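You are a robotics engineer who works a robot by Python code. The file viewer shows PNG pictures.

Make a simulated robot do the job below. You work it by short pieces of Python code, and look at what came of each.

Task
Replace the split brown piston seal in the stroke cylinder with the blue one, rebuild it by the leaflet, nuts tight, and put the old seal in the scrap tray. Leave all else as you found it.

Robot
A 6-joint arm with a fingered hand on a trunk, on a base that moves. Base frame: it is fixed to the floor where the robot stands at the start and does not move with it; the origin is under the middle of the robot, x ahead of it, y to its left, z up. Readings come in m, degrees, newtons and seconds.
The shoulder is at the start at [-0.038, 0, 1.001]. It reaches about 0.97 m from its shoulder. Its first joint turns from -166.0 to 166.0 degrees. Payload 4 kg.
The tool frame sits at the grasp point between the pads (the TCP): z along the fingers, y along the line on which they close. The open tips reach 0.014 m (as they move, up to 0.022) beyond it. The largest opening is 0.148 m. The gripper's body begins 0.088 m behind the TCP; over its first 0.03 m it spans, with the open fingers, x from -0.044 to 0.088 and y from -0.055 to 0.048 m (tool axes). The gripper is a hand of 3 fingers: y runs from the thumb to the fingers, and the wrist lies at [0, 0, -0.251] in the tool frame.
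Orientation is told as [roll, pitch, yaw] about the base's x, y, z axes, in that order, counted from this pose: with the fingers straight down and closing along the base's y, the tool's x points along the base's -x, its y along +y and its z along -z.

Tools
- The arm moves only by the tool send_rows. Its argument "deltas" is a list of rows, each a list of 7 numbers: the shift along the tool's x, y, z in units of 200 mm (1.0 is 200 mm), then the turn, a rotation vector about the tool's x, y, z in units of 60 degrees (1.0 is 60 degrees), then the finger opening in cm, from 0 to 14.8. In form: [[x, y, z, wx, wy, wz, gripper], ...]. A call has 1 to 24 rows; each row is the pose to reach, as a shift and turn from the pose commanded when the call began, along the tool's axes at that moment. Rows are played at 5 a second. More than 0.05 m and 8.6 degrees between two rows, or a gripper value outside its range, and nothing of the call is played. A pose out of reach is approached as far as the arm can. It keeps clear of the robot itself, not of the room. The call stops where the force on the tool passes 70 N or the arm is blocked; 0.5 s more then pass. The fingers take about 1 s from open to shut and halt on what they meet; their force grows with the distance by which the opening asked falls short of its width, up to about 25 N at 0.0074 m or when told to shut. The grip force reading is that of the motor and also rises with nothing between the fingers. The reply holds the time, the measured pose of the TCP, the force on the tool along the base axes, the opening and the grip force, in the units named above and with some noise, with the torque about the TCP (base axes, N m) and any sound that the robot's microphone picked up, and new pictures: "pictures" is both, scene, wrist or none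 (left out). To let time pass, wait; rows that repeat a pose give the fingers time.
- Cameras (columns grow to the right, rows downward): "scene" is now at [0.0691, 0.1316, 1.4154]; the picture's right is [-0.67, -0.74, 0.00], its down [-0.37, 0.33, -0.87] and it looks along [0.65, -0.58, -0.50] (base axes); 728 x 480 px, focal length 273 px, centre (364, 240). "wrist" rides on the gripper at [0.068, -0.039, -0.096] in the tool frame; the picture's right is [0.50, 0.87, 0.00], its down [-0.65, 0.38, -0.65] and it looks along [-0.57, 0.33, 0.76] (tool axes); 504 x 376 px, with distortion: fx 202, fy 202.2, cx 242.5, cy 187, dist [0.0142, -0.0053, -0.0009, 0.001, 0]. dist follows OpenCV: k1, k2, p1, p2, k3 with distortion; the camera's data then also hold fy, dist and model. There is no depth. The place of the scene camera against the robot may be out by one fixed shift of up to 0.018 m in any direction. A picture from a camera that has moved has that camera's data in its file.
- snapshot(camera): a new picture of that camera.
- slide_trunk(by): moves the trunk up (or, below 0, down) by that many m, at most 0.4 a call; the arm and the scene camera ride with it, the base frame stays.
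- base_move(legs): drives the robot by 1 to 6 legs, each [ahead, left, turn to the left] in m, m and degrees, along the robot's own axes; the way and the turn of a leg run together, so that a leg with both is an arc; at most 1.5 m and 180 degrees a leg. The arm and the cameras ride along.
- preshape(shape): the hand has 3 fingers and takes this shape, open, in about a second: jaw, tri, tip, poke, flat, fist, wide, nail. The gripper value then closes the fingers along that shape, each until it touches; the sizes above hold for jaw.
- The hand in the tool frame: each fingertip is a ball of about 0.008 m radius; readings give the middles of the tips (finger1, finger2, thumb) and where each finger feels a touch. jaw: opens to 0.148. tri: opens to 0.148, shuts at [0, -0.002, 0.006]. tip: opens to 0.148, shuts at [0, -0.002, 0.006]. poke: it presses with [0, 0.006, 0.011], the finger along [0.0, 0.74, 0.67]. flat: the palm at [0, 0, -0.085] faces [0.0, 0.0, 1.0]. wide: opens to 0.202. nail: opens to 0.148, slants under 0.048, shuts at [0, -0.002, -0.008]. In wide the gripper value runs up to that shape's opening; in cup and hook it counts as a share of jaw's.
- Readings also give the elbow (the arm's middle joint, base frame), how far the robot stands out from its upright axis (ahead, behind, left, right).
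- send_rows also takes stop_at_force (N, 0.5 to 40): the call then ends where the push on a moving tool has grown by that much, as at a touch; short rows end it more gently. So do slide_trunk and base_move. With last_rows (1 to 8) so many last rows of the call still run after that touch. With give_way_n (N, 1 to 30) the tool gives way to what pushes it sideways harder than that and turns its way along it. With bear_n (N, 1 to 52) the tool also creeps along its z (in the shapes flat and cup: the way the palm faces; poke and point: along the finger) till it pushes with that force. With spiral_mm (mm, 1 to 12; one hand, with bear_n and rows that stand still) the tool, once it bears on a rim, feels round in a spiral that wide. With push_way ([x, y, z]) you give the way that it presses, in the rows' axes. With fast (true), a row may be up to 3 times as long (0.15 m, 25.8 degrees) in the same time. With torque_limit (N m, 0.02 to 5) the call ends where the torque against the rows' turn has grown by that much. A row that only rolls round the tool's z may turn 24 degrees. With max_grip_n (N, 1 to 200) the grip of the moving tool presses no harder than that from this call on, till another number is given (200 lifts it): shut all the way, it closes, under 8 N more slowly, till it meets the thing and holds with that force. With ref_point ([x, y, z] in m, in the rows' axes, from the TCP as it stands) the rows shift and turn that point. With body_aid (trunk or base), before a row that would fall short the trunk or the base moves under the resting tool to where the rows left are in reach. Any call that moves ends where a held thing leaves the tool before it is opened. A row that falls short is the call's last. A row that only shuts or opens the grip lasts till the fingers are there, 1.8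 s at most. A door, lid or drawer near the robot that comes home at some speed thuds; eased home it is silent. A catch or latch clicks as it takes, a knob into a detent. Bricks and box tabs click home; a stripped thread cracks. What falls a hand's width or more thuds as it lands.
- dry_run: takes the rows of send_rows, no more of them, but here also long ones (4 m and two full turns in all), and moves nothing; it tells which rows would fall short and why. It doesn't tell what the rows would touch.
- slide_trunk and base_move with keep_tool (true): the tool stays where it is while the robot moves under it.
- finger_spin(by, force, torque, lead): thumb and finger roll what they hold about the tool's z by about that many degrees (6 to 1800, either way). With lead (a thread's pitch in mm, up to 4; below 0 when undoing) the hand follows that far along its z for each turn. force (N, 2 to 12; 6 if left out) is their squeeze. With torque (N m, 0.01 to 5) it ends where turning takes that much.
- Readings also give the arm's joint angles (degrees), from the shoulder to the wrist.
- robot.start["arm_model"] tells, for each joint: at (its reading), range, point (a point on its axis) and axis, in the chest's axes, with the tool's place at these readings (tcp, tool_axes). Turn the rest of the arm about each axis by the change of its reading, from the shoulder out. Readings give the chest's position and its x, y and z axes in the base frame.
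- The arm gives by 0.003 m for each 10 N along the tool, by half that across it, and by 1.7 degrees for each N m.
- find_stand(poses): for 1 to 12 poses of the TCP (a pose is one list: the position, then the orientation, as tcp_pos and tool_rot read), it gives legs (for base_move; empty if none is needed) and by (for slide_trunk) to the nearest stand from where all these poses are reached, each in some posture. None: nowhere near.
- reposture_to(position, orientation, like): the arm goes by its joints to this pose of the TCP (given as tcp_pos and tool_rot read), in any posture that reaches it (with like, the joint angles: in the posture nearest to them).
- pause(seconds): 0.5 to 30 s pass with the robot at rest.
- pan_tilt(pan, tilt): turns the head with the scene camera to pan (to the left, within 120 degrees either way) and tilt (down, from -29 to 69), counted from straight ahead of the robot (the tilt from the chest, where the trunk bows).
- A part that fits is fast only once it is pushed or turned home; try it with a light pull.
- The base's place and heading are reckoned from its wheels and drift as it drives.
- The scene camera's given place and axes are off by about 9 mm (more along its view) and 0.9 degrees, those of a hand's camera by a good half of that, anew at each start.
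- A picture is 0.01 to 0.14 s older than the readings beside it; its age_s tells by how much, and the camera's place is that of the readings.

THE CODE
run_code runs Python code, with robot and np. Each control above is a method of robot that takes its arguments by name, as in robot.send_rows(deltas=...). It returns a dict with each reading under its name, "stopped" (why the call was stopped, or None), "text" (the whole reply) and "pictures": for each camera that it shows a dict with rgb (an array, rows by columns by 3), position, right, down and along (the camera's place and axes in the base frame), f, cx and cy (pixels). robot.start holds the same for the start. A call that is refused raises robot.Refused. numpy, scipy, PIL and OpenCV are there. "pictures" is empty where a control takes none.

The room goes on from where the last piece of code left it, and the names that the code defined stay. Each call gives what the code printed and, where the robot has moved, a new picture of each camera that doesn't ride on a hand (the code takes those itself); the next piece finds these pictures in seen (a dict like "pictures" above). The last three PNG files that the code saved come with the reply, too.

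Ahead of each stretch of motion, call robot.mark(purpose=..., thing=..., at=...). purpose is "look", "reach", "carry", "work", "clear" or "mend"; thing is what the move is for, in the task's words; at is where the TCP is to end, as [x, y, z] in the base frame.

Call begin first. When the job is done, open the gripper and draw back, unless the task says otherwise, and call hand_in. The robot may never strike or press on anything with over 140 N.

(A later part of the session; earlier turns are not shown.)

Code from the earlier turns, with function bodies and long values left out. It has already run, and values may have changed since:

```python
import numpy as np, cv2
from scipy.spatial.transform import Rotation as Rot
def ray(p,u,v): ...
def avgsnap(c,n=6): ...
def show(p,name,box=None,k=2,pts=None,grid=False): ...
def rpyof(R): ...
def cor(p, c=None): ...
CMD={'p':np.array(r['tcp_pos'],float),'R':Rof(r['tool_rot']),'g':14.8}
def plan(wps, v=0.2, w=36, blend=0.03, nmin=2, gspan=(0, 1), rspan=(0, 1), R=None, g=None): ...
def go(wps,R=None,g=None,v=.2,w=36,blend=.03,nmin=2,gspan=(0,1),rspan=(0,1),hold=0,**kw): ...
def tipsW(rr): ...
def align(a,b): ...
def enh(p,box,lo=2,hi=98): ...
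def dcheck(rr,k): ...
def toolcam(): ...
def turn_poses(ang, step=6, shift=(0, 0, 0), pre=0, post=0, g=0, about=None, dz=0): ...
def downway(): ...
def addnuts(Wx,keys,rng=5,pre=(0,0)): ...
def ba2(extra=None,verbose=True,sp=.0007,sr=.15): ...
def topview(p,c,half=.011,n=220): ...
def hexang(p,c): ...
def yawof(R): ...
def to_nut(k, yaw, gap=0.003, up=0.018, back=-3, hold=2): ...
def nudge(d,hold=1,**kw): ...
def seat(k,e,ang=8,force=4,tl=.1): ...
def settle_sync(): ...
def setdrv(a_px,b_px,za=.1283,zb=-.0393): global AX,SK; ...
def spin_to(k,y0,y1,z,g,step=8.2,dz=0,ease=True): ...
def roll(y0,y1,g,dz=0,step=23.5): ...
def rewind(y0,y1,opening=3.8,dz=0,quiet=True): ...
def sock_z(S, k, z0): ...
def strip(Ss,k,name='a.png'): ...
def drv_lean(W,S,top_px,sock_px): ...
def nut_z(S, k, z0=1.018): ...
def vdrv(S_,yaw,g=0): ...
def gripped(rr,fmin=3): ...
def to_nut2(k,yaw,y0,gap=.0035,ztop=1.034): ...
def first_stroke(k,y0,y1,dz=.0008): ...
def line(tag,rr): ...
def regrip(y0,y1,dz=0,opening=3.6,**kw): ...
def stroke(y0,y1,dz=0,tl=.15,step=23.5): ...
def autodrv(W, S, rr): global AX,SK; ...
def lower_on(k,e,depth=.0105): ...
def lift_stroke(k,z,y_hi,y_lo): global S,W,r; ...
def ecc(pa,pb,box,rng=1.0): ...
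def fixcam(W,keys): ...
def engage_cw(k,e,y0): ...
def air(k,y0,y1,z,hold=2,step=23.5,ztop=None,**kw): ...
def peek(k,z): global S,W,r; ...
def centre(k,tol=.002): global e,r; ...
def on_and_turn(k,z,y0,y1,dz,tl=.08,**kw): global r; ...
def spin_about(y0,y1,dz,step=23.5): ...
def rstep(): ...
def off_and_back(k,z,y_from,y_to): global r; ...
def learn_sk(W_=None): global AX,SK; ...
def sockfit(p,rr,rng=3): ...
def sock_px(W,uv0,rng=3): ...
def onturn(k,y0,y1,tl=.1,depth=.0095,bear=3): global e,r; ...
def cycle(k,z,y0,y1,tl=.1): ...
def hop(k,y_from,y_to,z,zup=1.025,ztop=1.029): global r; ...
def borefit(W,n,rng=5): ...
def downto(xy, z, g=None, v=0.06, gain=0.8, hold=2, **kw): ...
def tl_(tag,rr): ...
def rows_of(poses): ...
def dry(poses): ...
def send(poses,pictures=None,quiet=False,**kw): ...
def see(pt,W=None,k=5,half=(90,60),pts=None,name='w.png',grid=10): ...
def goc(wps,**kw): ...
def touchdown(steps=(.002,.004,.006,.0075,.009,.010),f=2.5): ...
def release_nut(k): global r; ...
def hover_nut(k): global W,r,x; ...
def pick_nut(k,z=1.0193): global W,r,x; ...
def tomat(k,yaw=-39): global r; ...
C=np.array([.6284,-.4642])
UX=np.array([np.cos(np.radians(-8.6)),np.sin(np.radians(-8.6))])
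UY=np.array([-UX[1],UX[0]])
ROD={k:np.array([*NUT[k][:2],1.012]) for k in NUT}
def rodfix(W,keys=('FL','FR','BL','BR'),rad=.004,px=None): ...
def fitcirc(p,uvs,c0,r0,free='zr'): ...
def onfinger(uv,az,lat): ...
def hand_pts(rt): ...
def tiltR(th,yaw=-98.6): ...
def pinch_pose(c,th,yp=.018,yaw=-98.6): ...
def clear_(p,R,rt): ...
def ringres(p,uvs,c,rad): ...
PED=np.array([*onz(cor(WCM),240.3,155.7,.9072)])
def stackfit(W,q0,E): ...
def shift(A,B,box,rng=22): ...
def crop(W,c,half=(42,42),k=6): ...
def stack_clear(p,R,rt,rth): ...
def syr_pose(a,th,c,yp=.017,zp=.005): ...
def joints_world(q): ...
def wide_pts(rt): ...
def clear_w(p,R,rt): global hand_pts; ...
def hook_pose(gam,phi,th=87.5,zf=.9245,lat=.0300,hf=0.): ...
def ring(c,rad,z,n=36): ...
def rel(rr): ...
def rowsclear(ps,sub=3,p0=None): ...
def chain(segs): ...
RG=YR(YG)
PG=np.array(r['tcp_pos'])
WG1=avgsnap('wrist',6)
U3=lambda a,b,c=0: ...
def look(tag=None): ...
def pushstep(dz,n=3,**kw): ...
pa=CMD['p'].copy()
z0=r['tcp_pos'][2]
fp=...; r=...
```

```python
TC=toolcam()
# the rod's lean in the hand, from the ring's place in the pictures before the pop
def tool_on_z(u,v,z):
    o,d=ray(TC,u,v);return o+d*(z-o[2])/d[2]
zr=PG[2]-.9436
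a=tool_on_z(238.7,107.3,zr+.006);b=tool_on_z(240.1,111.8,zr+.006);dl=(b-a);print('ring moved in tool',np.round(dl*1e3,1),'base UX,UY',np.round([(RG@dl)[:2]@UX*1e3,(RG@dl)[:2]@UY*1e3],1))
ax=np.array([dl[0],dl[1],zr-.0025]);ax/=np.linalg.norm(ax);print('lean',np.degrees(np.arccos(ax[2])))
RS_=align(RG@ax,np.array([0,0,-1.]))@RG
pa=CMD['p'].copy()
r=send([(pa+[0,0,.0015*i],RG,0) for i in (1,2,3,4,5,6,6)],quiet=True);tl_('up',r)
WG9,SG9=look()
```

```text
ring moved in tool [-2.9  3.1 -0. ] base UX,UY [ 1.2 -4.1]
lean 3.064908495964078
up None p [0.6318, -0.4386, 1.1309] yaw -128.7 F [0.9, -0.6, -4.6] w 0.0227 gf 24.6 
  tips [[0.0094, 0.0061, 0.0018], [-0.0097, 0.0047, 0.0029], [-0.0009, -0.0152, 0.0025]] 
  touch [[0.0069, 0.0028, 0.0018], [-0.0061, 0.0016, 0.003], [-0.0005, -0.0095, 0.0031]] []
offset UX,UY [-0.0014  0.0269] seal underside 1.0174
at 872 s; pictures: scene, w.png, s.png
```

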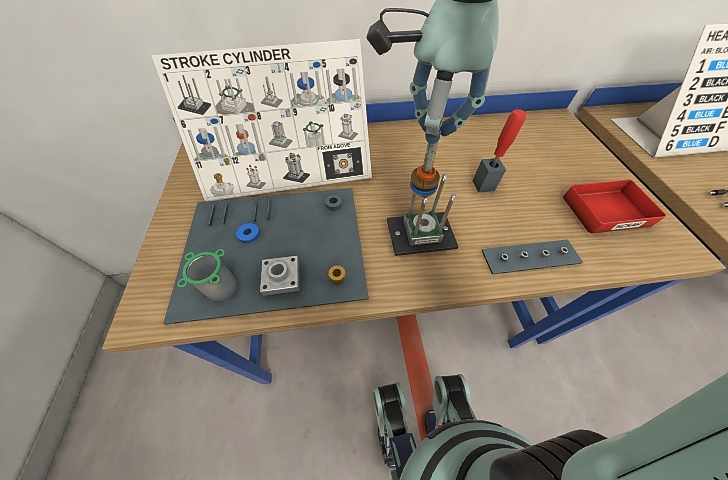

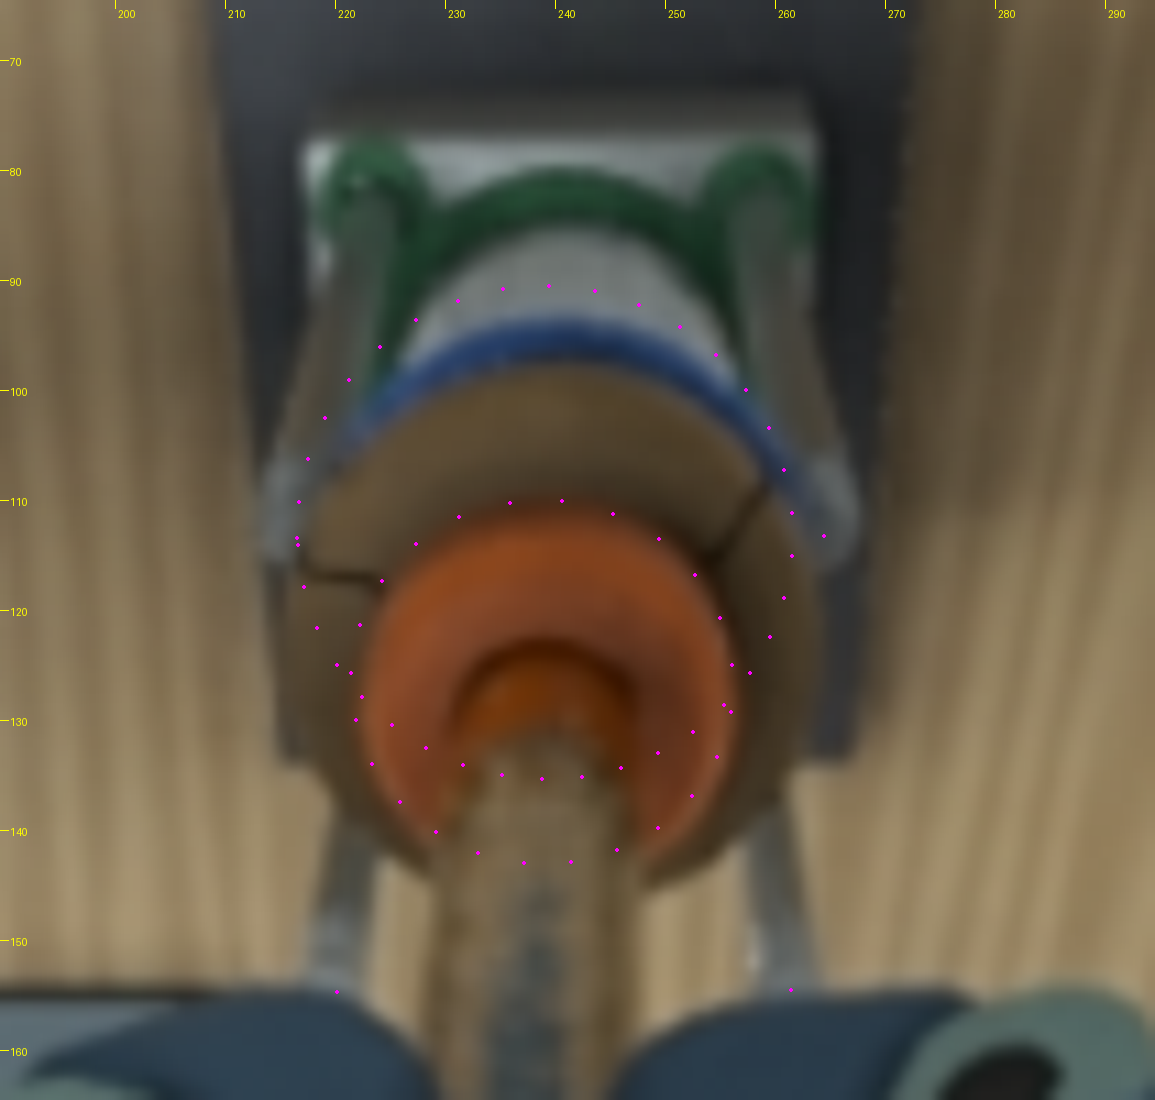

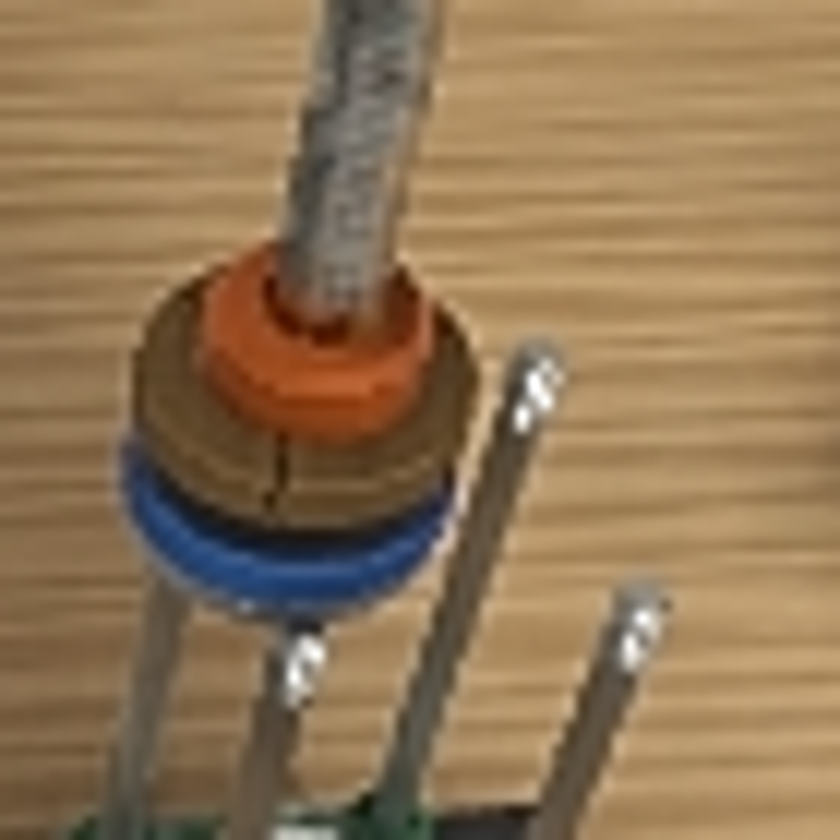

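```python
b=tool_on_z(239.4,110.9,zr+.006);dl=b-a
ax=np.array([dl[0],dl[1],zr-.0025]);ax/=np.linalg.norm(ax);RS_=align(RG@ax,np.array([0,0,-1.]))@RG;print('lean',np.degrees(np.arccos(ax[2])))
robot.mark(purpose='carry',thing='piston rod',at=list(np.round(PG,4)))
tgt=np.r_[PG[:2],PG[2]+.024]
r=go([np.r_[PG[:2],1.132],tgt],R=RS_,v=.08,blend=.012,rspan=(0,.4),quiet=True);tl_('over',r)
W=avgsnap('wrist',8);t=np.array(r['tcp_pos']);dz=t[2]-PG[2]
pts=[[*ROD[k][:2],1.012] for k in ROD]+ring(C,.0237,.9125+dz)+ring(C,.0163,.9436+dz,24)
show(cor(W),'w.png',box=(180,60,300,170),k=10,pts=pts,grid=10)
pts=[[*ROD[k][:2],1.012] for k in ROD]+ring(C,.0237,.9125)+ring(C,.0163,.9436,24)
show(cor(WG1),'a.png',box=(180,60,300,170),k=10,pts=pts,grid=10)
```

```text
lean 2.3784220305248085
over None p [0.6302, -0.4662, 1.0507] yaw -128.7 F [-0.3, -0.3, -4.3] w 0.0227 gf 25.1 
  tips [[0.0096, 0.0059, 0.0021], [-0.0097, 0.0047, 0.0029], [-0.0009, -0.0152, 0.0025]] 
  touch [[0.0069, 0.0019, 0.0022], [-0.0058, 0.002, 0.0022], [-0.0001, -0.0109, 0.0028]] []
at 874 s; pictures: scene, w.png, a.png
```

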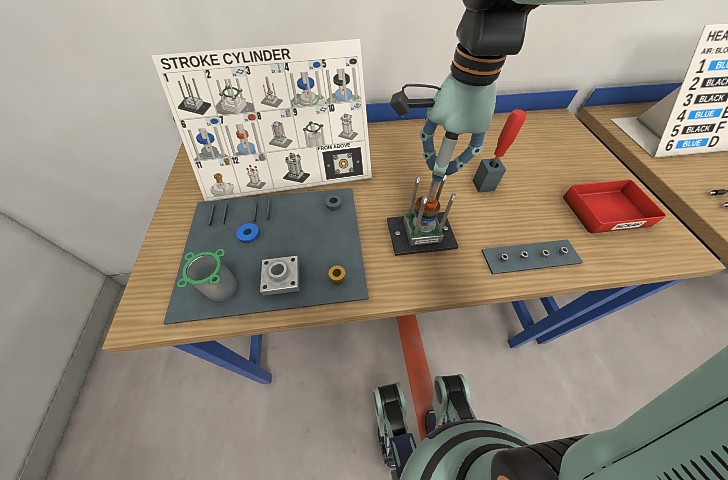

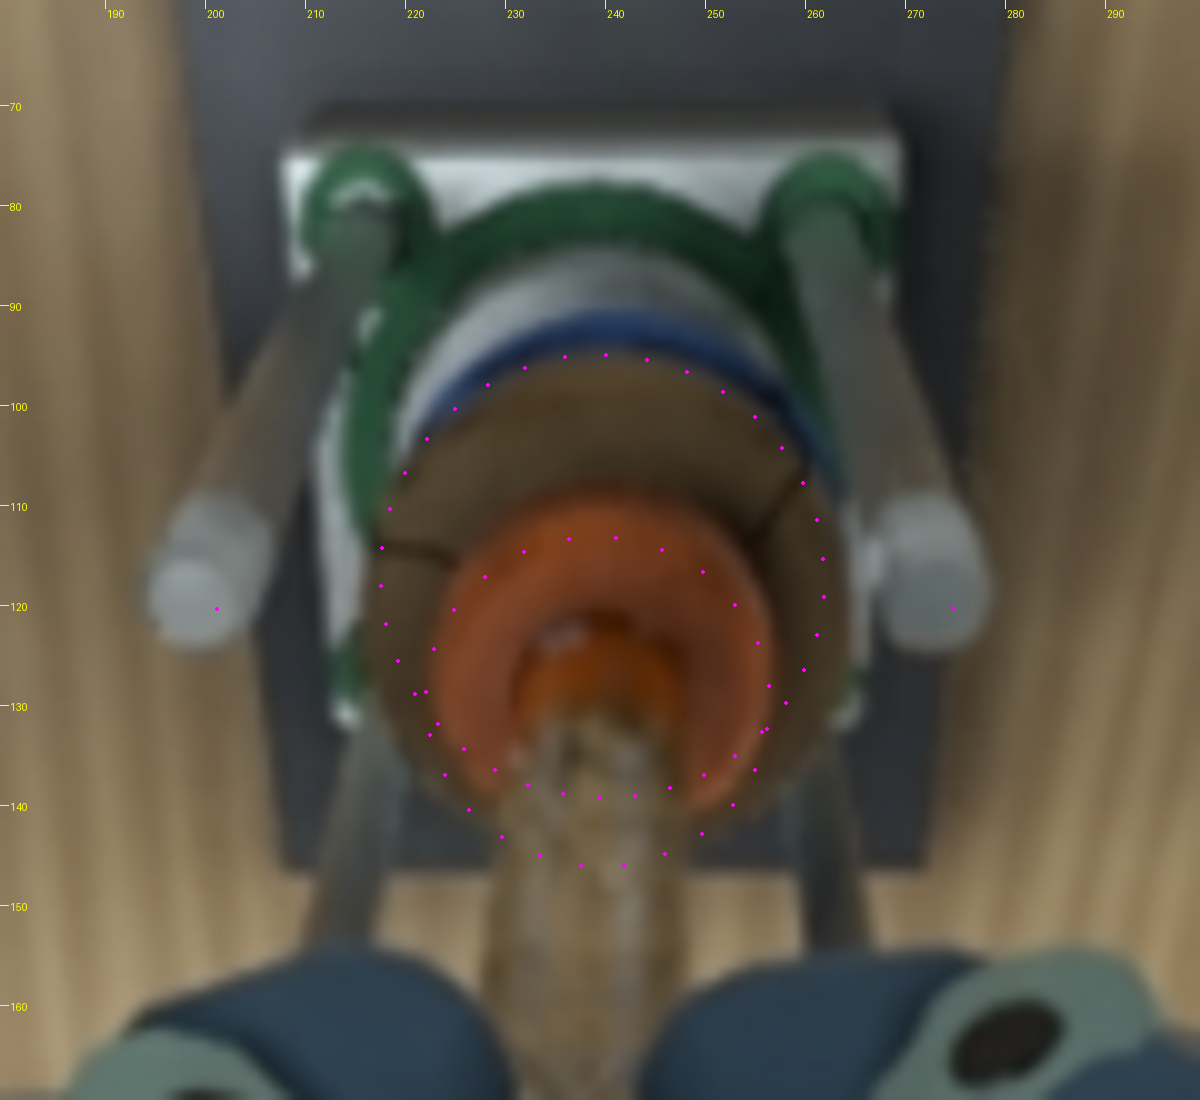

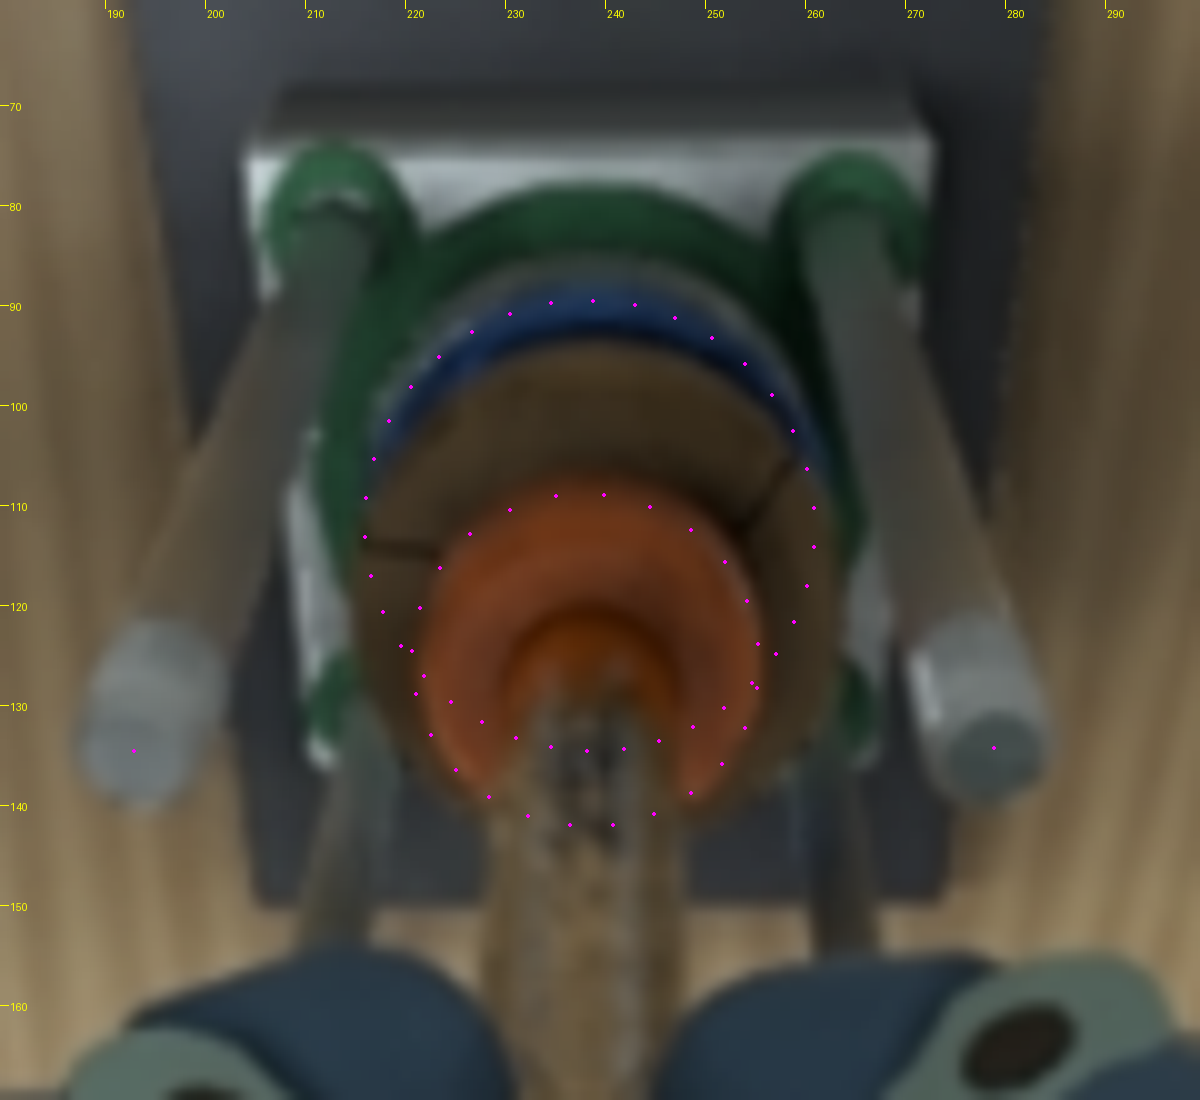

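```python
Rn=Rot.from_rotvec(np.r_[UX,0]*np.radians(-1.5)).as_matrix()@CMD['R']
print('stub moves',np.round(((Rn-CMD['R'])@np.array([0,0,.13]))[:2]@np.c_[UX,UY]*1e3,1))
r=go([CMD['p']+U3(-.0012,0,-.008)],R=Rn,v=.03,quiet=True);tl_('over',r)
W=avgsnap('wrist',8);t=np.array(r['tcp_pos']);dz=t[2]-PG[2]
pts=[[*ROD[k][:2],1.012] for k in ROD]+[[*ROD[k][:2],.9] for k in ROD]+ring(C,.0237,.9125+dz)+ring(C,.0163,.9436+dz,24)
show(cor(W),'w.png',box=(180,60,300,170),k=10,pts=pts,grid=10)
```

```text
stub moves [ 0.  -3.4]
over None p [0.6293, -0.4669, 1.0416] yaw -128.6 F [0.6, 0.8, -3.4] w 0.0227 gf 25.2 
  tips [[0.0096, 0.0059, 0.0021], [-0.0097, 0.0047, 0.0029], [-0.0009, -0.0152, 0.0025]] 
  touch [[0.0066, 0.0015, 0.0016], [-0.006, 0.0021, 0.0015], [-0.0002, -0.0096, 0.0024]] []
at 875 s; pictures: scene, w.png
```

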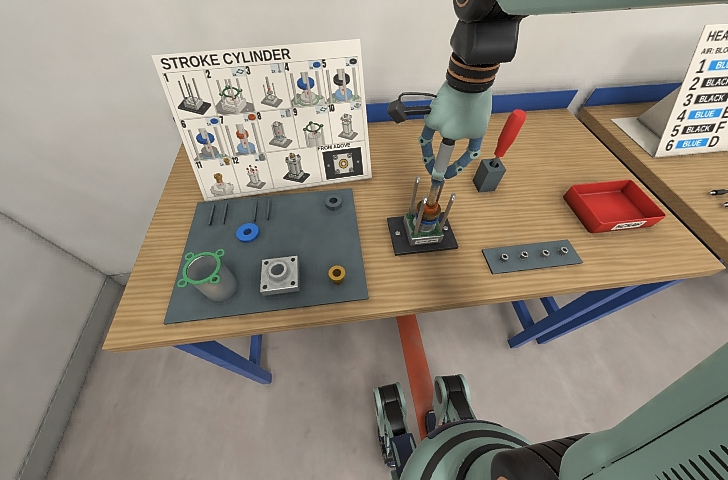

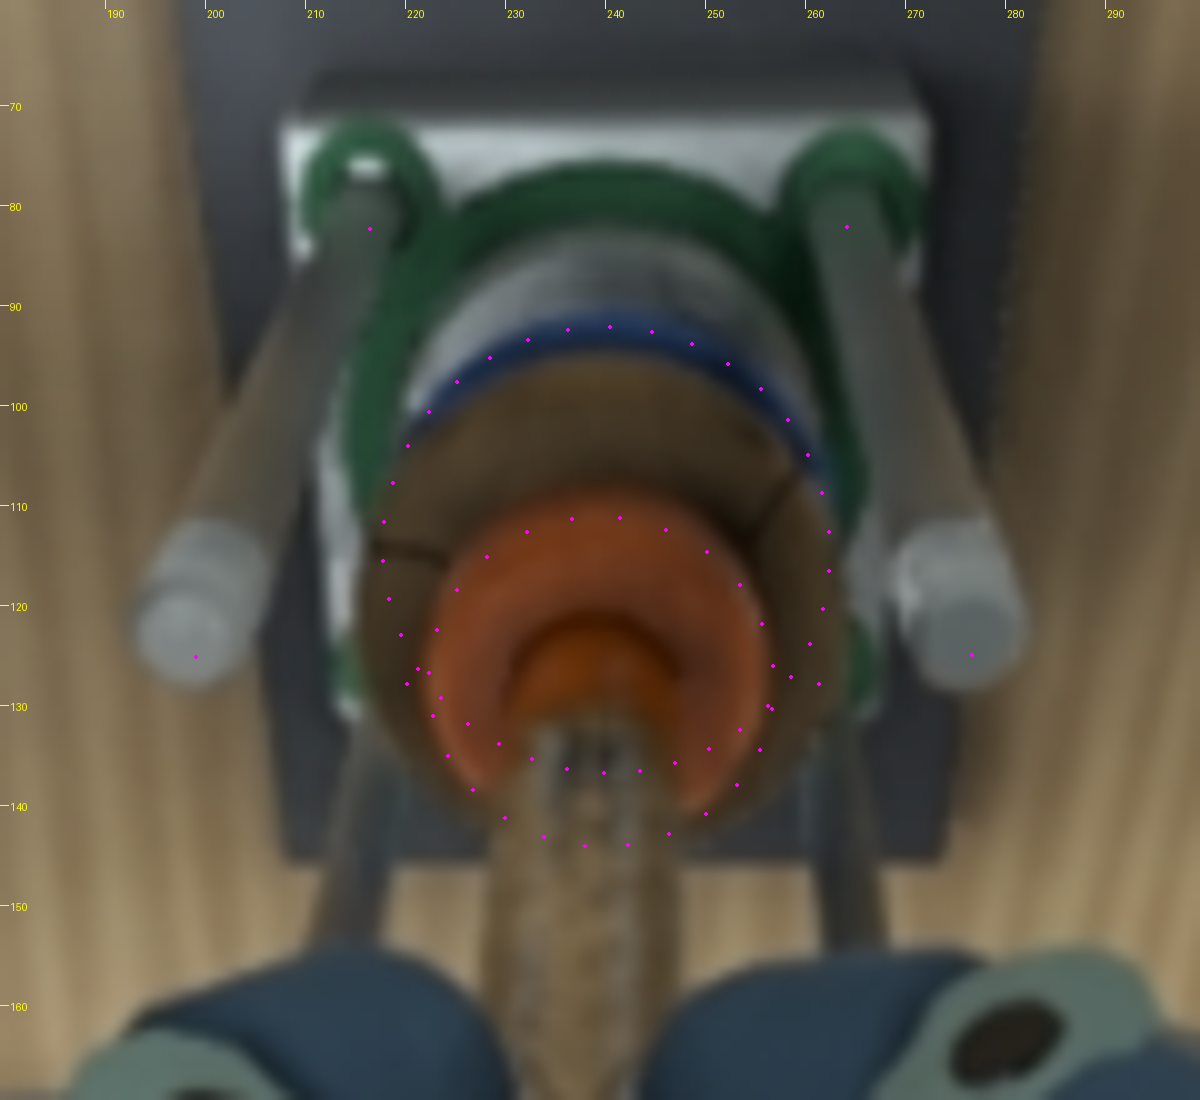

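```python
pa=CMD['p']+U3(0,.001)
n=9;rows=[(pa+[0,0,-(pa[2]-1.022)*i/n],CMD['R'],0) for i in range(1,n+1)]
r=send(rows,quiet=True,stop_at_force=4);tl_('seat',r);print(CMD['p'],PG)
```

```text
seat stopped in row 9: the force on the tool changed by as much as was asked; the commanded pose now lies on the row's line, as far along as the tool got p [0.6285, -0.4645, 1.026] yaw -128.7 F [0.4, -0.4, -2.3] w 0.0233 gf 25.1 
  tips [[0.0101, 0.0062, 0.0017], [-0.0097, 0.0047, 0.0029], [-0.0009, -0.0152, 0.0025]] 
  touch [[0.0069, 0.0014, 0.0015], [-0.0061, 0.0022, 0.0019], [0.0, -0.0096, 0.0034]] []
[ 0.6282 -0.4642  1.026 ] [ 0.6292 -0.4654  1.0255]
at 877 s; pictures: scene
```

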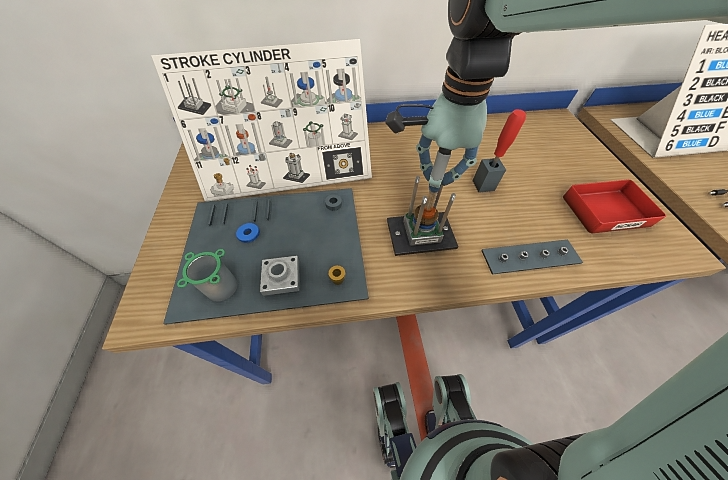

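```python
pP,RP=pinch_pose([*C,.9328],-34);print(np.round(pP,4),rpyof(RP))
for g in (6.8,6.4,5.3,4.6): print(g,{k:v for k,v in clear_(pP,RP,8+5*g).items()})
sv=dict(CMD);CMD['g']=3.6
best=[]
for a1,h1,a2,h2,rs,gs in [(-.02,1.06,-.01,.99,(.1,.6),(.1,.5)),(-.03,1.065,-.012,1.0,(.1,.55),(.1,.5)),(-.01,1.055,0,1.0,(.1,.5),(.1,.4)),(0,1.05,0,1.0,(.1,.45),(.1,.35)),(-.015,1.05,-.005,1.0,(.05,.45),(.05,.3))]:
    wp=[np.r_[CMD['p'][:2],1.04],np.r_[pP[:2],h1]+U3(a1,0),np.r_[pP[:2],h2]+U3(a2,0),pP+[0,0,.012]]
    ps=plan(wp,R=RP,g=6.8,rspan=rs,gspan=gs,v=.1,w=36,blend=.02);cl_=rowsclear(ps);print(len(ps),cl_)
CMD.update(sv)
```

```text
[ 0.6103 -0.4615  0.9277] [ 34.    0.  -98.6]
6.8 {'FL': (3.3, 'f1prox'), 'FR': (3.3, 'f2prox'), 'BR': (12.7, 'f2dist'), 'BL': (12.6, 'f1dist'), 'piston': (20.2, 'f2dist'), 'block': (6.2, 'thdist'), 'plate': (17.2, 'thdist')}
6.4 {'FL': (3.2, 'f1prox'), 'FR': (3.2, 'f2prox'), 'BR': (12.8, 'f2dist'), 'BL': (12.7, 'f1dist'), 'piston': (18.4, 'f2dist'), 'block': (4.7, 'thdist'), 'plate': (18.4, 'thdist')}
5.3 {'FL': (2.3, 'f1prox'), 'FR': (2.3, 'f2prox'), 'BR': (13.9, 'f2dist'), 'BL': (13.8, 'f1dist'), 'piston': (13.6, 'f2dist'), 'block': (1.1, 'thdist'), 'plate': (21.4, 'thdist')}
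4.6 {'FL': (1.6, 'f1prox'), 'FR': (1.6, 'f2prox'), 'BR': (15.0, 'f2dist'), 'BL': (14.9, 'f1dist'), 'piston': (10.6, 'f2dist'), 'block': (-0.1, 'thdist'), 'plate': (23.4, 'thdist')}
17 [('FL', 3.7), ('FL', 5.5), ('piston', 5.9), ('piston', 5.0), ('piston', 7.0), ('piston', 12.7), ('piston', 13.7), ('FR', 9.7), ('FR', 5.9), ('FR', 5.5), ('FR', 7.4), ('FR', 9.2), ('FR', 10.7), ('FL', 6.6), ('FL', 4.3), ('FL', 3.5), ('FL', 3.3)]
19 [('BL', 3.6), ('BL', 5.2), ('piston', 6.6), ('piston', 4.4), ('piston', 5.1), ('piston', 11.3), ('piston', 19.8), ('piston', 21.9), ('FR', 16.6), ('FR', 9.7), ('FL', 4.8), ('FL', 5.1), ('FL', 7.5), ('FR', 9.7), ('FR', 9.8), ('FL', 6.0), ('FL', 4.1), ('FL', 3.5), ('FL', 3.3)]
22 [('BL', 3.5), ('FL', 4.5), ('FL', 6.8), ('piston', 6.5), ('piston', 6.2), ('piston', 7.5), ('piston', 10.8), ('piston', 12.4), ('piston', 13.3), ('FR', 16.2), ('FR', 15.9), ('BL', 13.8), ('BL', 13.1), ('BL', 12.7), ('BL', 12.6), ('BL', 12.6), ('FL', 9.1), ('FL', 5.7), ('FL', 4.0), ('FL', 3.5), ('FL', 3.3), ('FL', 3.3)]
25 [('FL', 3.5), ('BL', 4.1), ('BL', 5.7), ('FL', 8.3), ('piston', 7.2), ('piston', 7.6), ('piston', 9.5), ('piston', 10.9), ('piston', 12.4), ('BL', 14.7), ('BL', 13.8), ('BL', 13.2), ('BL', 12.6), ('BL', 12.6), ('BL', 12.6), ('BL', 12.6), ('BL', 12.6), ('FR', 12.5), ('FL', 9.3), ('FL', 6.3), ('FL', 4.6), ('FL', 3.6), ('FL', 3.4), ('FL', 3.3), ('FL', 3.3)]
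22 [('BL', 3.5), ('FL', 4.5), ('FL', 6.7), ('piston', 8.5), ('piston', 8.7), ('piston', 10.2), ('piston', 13.5), ('piston', 16.5), ('FR', 16.5), ('FR', 13.9), ('FR', 11.4), ('FL', 11.1), ('FR', 11.8), ('FL', 12.8), ('FL', 12.8), ('FR', 11.7), ('FL', 9.1), ('FL', 5.9), ('FR', 4.2), ('FL', 3.6), ('FL', 3.4), ('FL', 3.3)]
at 877 s; pictures: none, as the robot has not moved
```

```python
robot.mark(purpose='reach',thing='brown seal with red ring',at=list(np.round(pP,4)))
op=[(CMD['p']+[0,0,-.0004],CMD['R'],g) for g in (2.0,3.0,3.6)]
sv=dict(CMD);CMD['g']=3.6
wp=[np.r_[CMD['p'][:2],1.04],np.r_[pP[:2],1.05]+U3(-.015,0),np.r_[pP[:2],1.0]+U3(-.005,0),pP+[0,0,.012]]
ps=plan(wp,R=RP,g=6.8,rspan=(.05,.45),gspan=(.05,.3),v=.1,w=38,blend=.02);CMD.update(sv)
t=dry(ps);assert t.startswith('every row'),t
r=send(op,quiet=True);tl_('open',r)
r=send(ps,quiet=True);tl_('above',r);print(np.array(r['tcp_pos'])-CMD['p'])
W=avgsnap('wrist',8)
pts=[[*ROD[k][:2],1.012] for k in ROD]+[[*ROD[k][:2],.9] for k in ROD]+ring(C,.0237,.9290)+ring(C,.0163,.9440,24)+tipsW(r)
b=(170,90,350,240);show(cor(enh(W,b)),'w.png',box=b,k=7,pts=pts,grid=10)
```

```text
open None p [0.6278, -0.4639, 1.0258] yaw -128.7 F [0.35, -0.11, -0.27] w 0.0358 gf 0.0 
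  tips [[0.0222, 0.0126, 0.0058], [-0.0215, 0.0117, 0.006], [0.0003, -0.0248, 0.0058]] 
  touch None []
above None p [0.6112, -0.4637, 0.9404] yaw -98.6 F [0.2, 0.3, -0.6] w 0.0682 gf 0.0 
  tips [[0.0355, 0.0211, 0.0059], [-0.0352, 0.0215, 0.0063], [0.0003, -0.0416, 0.0058]] 
  touch None []
[ 0.0009 -0.0022  0.0007]
at 884 s; pictures: scene, w.png
```

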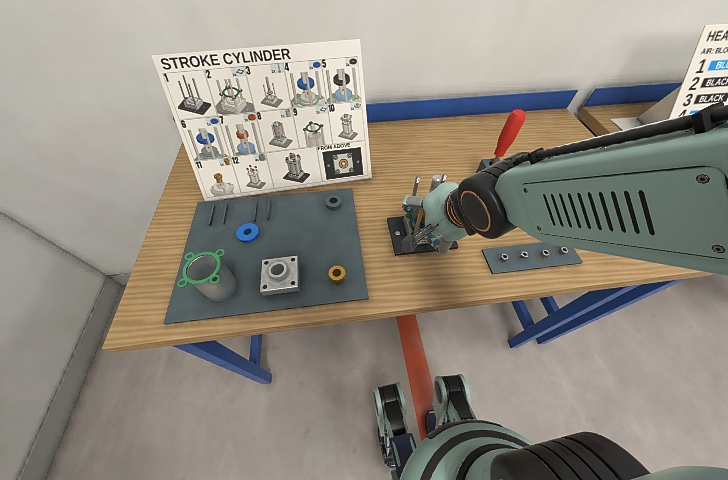

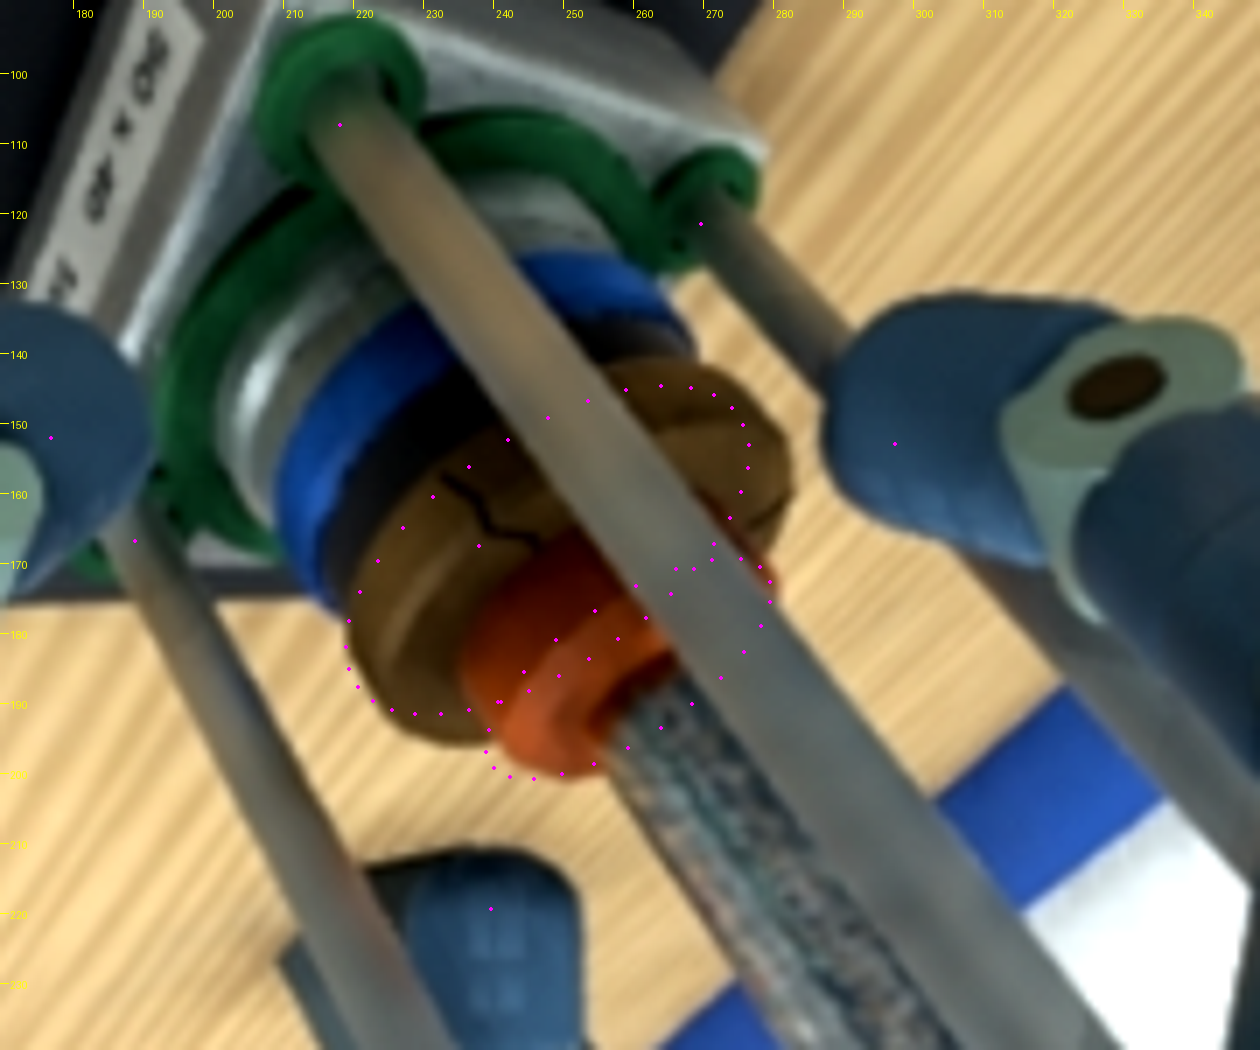

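```python
tg=pP+U3(-.0006,.0018,-.0003)
r=go([tg],g=6.4,v=.04,quiet=True);tl_('down',r);print(np.array(r['tcp_pos'])-pP);rel(r)
W=avgsnap('wrist',8)
pts=[[*ROD[k][:2],.9] for k in ROD]+ring(C,.0237,.9290)+ring(C,.0163,.9440,24)+tipsW(r)
b=(170,90,350,240);show(cor(enh(W,b)),'w.png',box=b,k=7,pts=pts,grid=10)
```

```text
down None p [0.609, -0.4602, 0.9269] yaw -98.6 F [0.7, -0.3, 0.0] w 0.0645 gf 0.0 
  tips [[0.0335, 0.0202, 0.0051], [-0.0343, 0.0202, 0.0059], [-0.0001, -0.0401, 0.0062]] 
  touch None []
[-0.0013  0.0013 -0.0008]
  tips rho,z,az [(34.6, 0.934, 90.0), (33.2, 0.9333, -90.0), (49.6, 0.8993, 179.0)]  r [39.1, 39.8, 40.1]
at 885 s; pictures: scene, w.png
```

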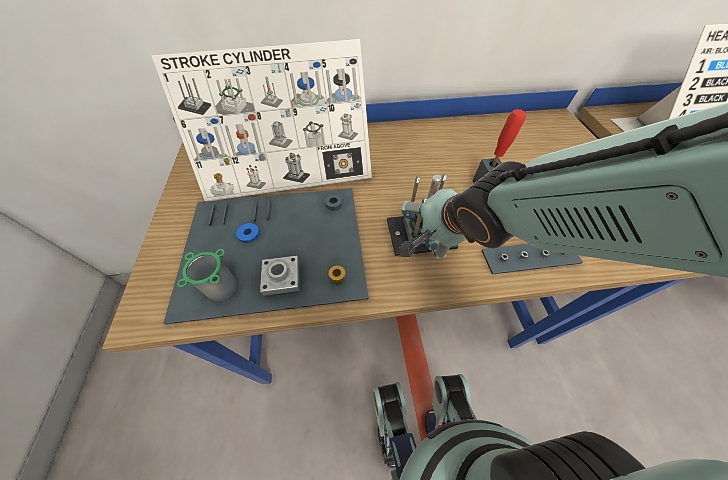

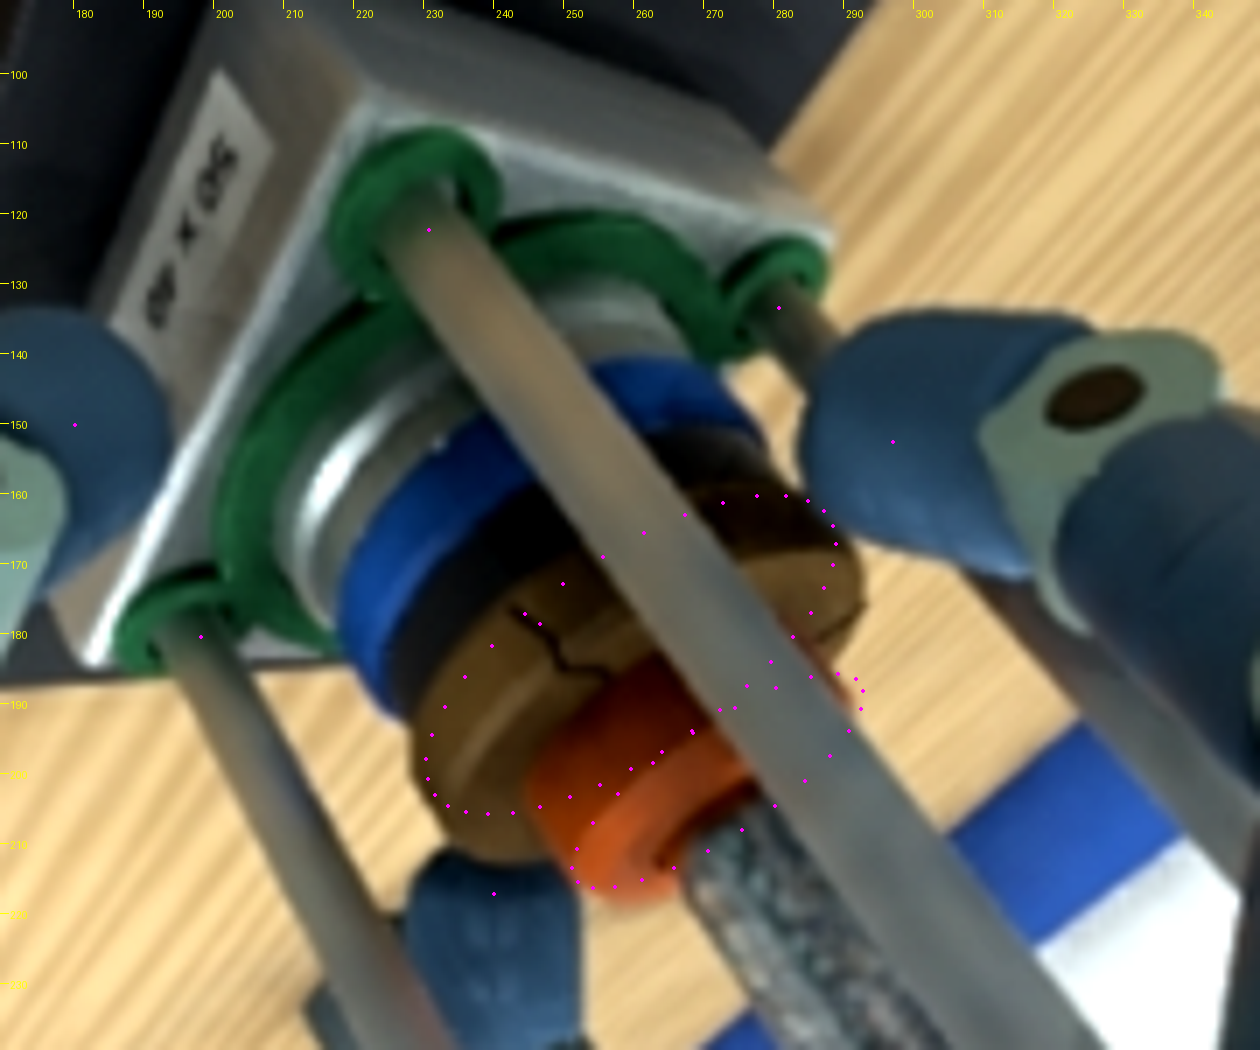

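```python
r=send([(CMD['p'],RP,g) for g in (5.6,4.8,4.6,4.6)],quiet=True,max_grip_n=4);tl_('pinch',r);rel(r)
robot.mark(purpose='carry',thing='brown seal with red ring',at=list(np.round(pinch_pose([*PED[:2],.912],-34)[0],4)))
PB=np.array(r['tcp_pos']);WB2=avgsnap('wrist',4)
r=go([CMD['p']+[0,0,.008]],v=.025,quiet=True);r=send([(CMD['p'],RP,4.6)]*2,quiet=True);tl_('lift',r);rel(r)
W=avgsnap('wrist',8);show(cor(enh(W,b)),'w.png',box=b,k=7,pts=tipsW(r),grid=10)
```

```text
pinch None p [0.6102, -0.4607, 0.9268] yaw -98.6 F [1.17, 0.09, 1.0] w 0.0537 gf 4.6 
  tips [[0.0295, 0.0158, 0.0051], [-0.0297, 0.0172, 0.0042], [0.0001, -0.032, 0.0052]] 
  touch [[0.0242, 0.016, 0.005], [-0.0235, 0.017, 0.0057], None] []
  tips rho,z,az [(30.4, 0.9314, 95.0), (29.0, 0.933, -94.0), (42.1, 0.9046, 179.0)]  r [33.5, 34.3, 32.0]
  touch rho,z 25.1 0.9316
  touch rho,z 22.8 0.9316
lift None p [0.6091, -0.4618, 0.9352] yaw -98.6 F [0.79, -0.38, -0.54] w 0.0535 gf 4.0 
  tips [[0.0295, 0.0158, 0.0051], [-0.0307, 0.0169, 0.0044], [0.0001, -0.032, 0.0052]] 
  touch [[0.0236, 0.015, 0.005], [-0.0238, 0.017, 0.0057], None] []
  tips rho,z,az [(29.2, 0.9398, 97.0), (31.3, 0.9411, -95.0), (43.1, 0.913, -179.0)]  r [33.5, 35.0, 32.0]
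  touch rho,z 23.5 0.9394
  touch rho,z 24.4 0.94
at 900 s; pictures: scene, w.png
```

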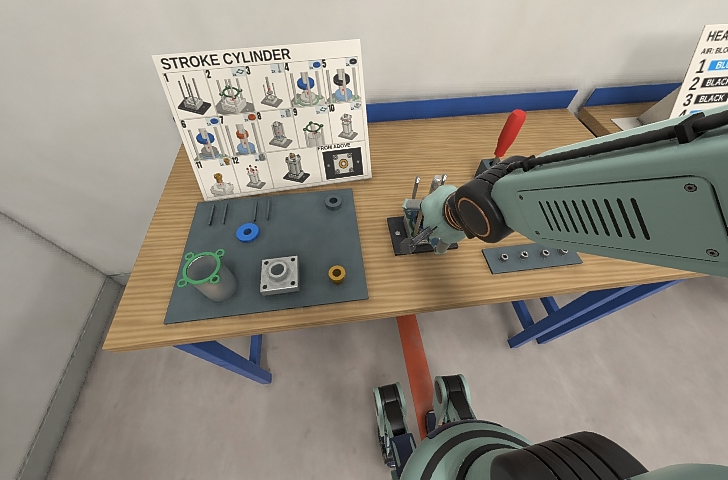

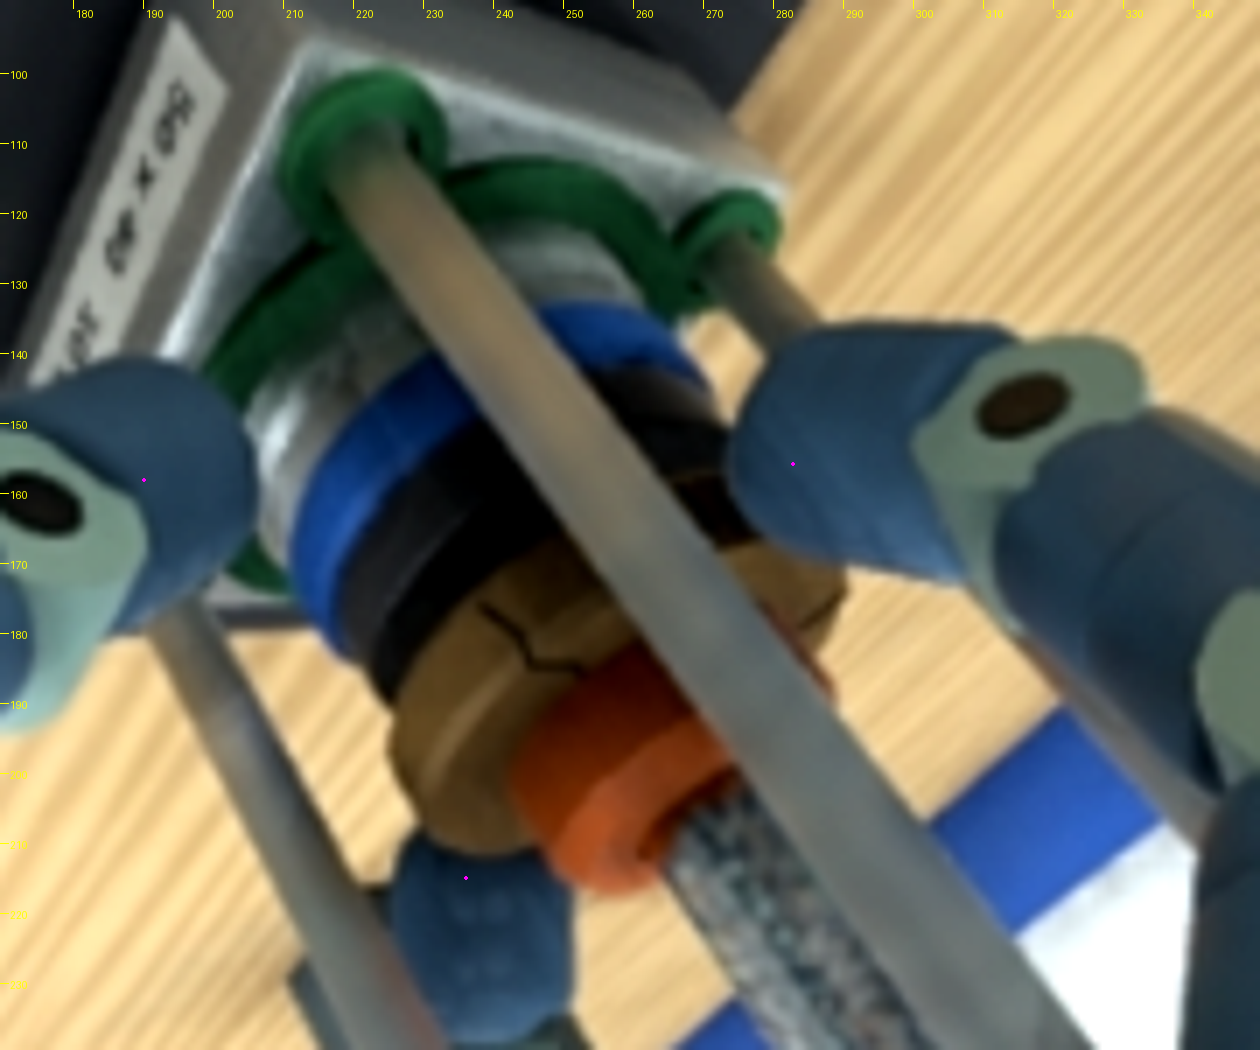

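```python
pa=CMD['p'].copy()
n=22;rows=[(pa+U3(.0008*min(1,i/3),0,.104*i/n),RP,4.6) for i in range(1,n+1)]
print(dry(rows)[:60])
r=send(rows,quiet=True,stop_at_force=2.5);tl_('up',r);rel(r)
WB3=avgsnap('wrist',6);show(WB3,'w.png',k=3)
```

```text
every row is in reach
fingertips at the last pose, as now be
up None p [0.6105, -0.4604, 1.039] yaw -98.6 F [-0.3, 0.0, 0.2] w 0.0528 gf 4.1 
  tips [[0.0294, 0.015, 0.006], [-0.0307, 0.0169, 0.0044], [0.0001, -0.032, 0.0052]] 
  touch [[0.0239, 0.0138, 0.0051], [-0.0234, 0.0155, 0.0065], None] []
  tips rho,z,az [(30.6, 1.0424, 95.0), (29.7, 1.0449, -93.0), (41.9, 1.0168, 178.0)]  r [33.0, 35.0, 32.0]
  touch rho,z 25.3 1.0424
  touch rho,z 22.4 1.0423
at 909 s; pictures: scene, w.png
```

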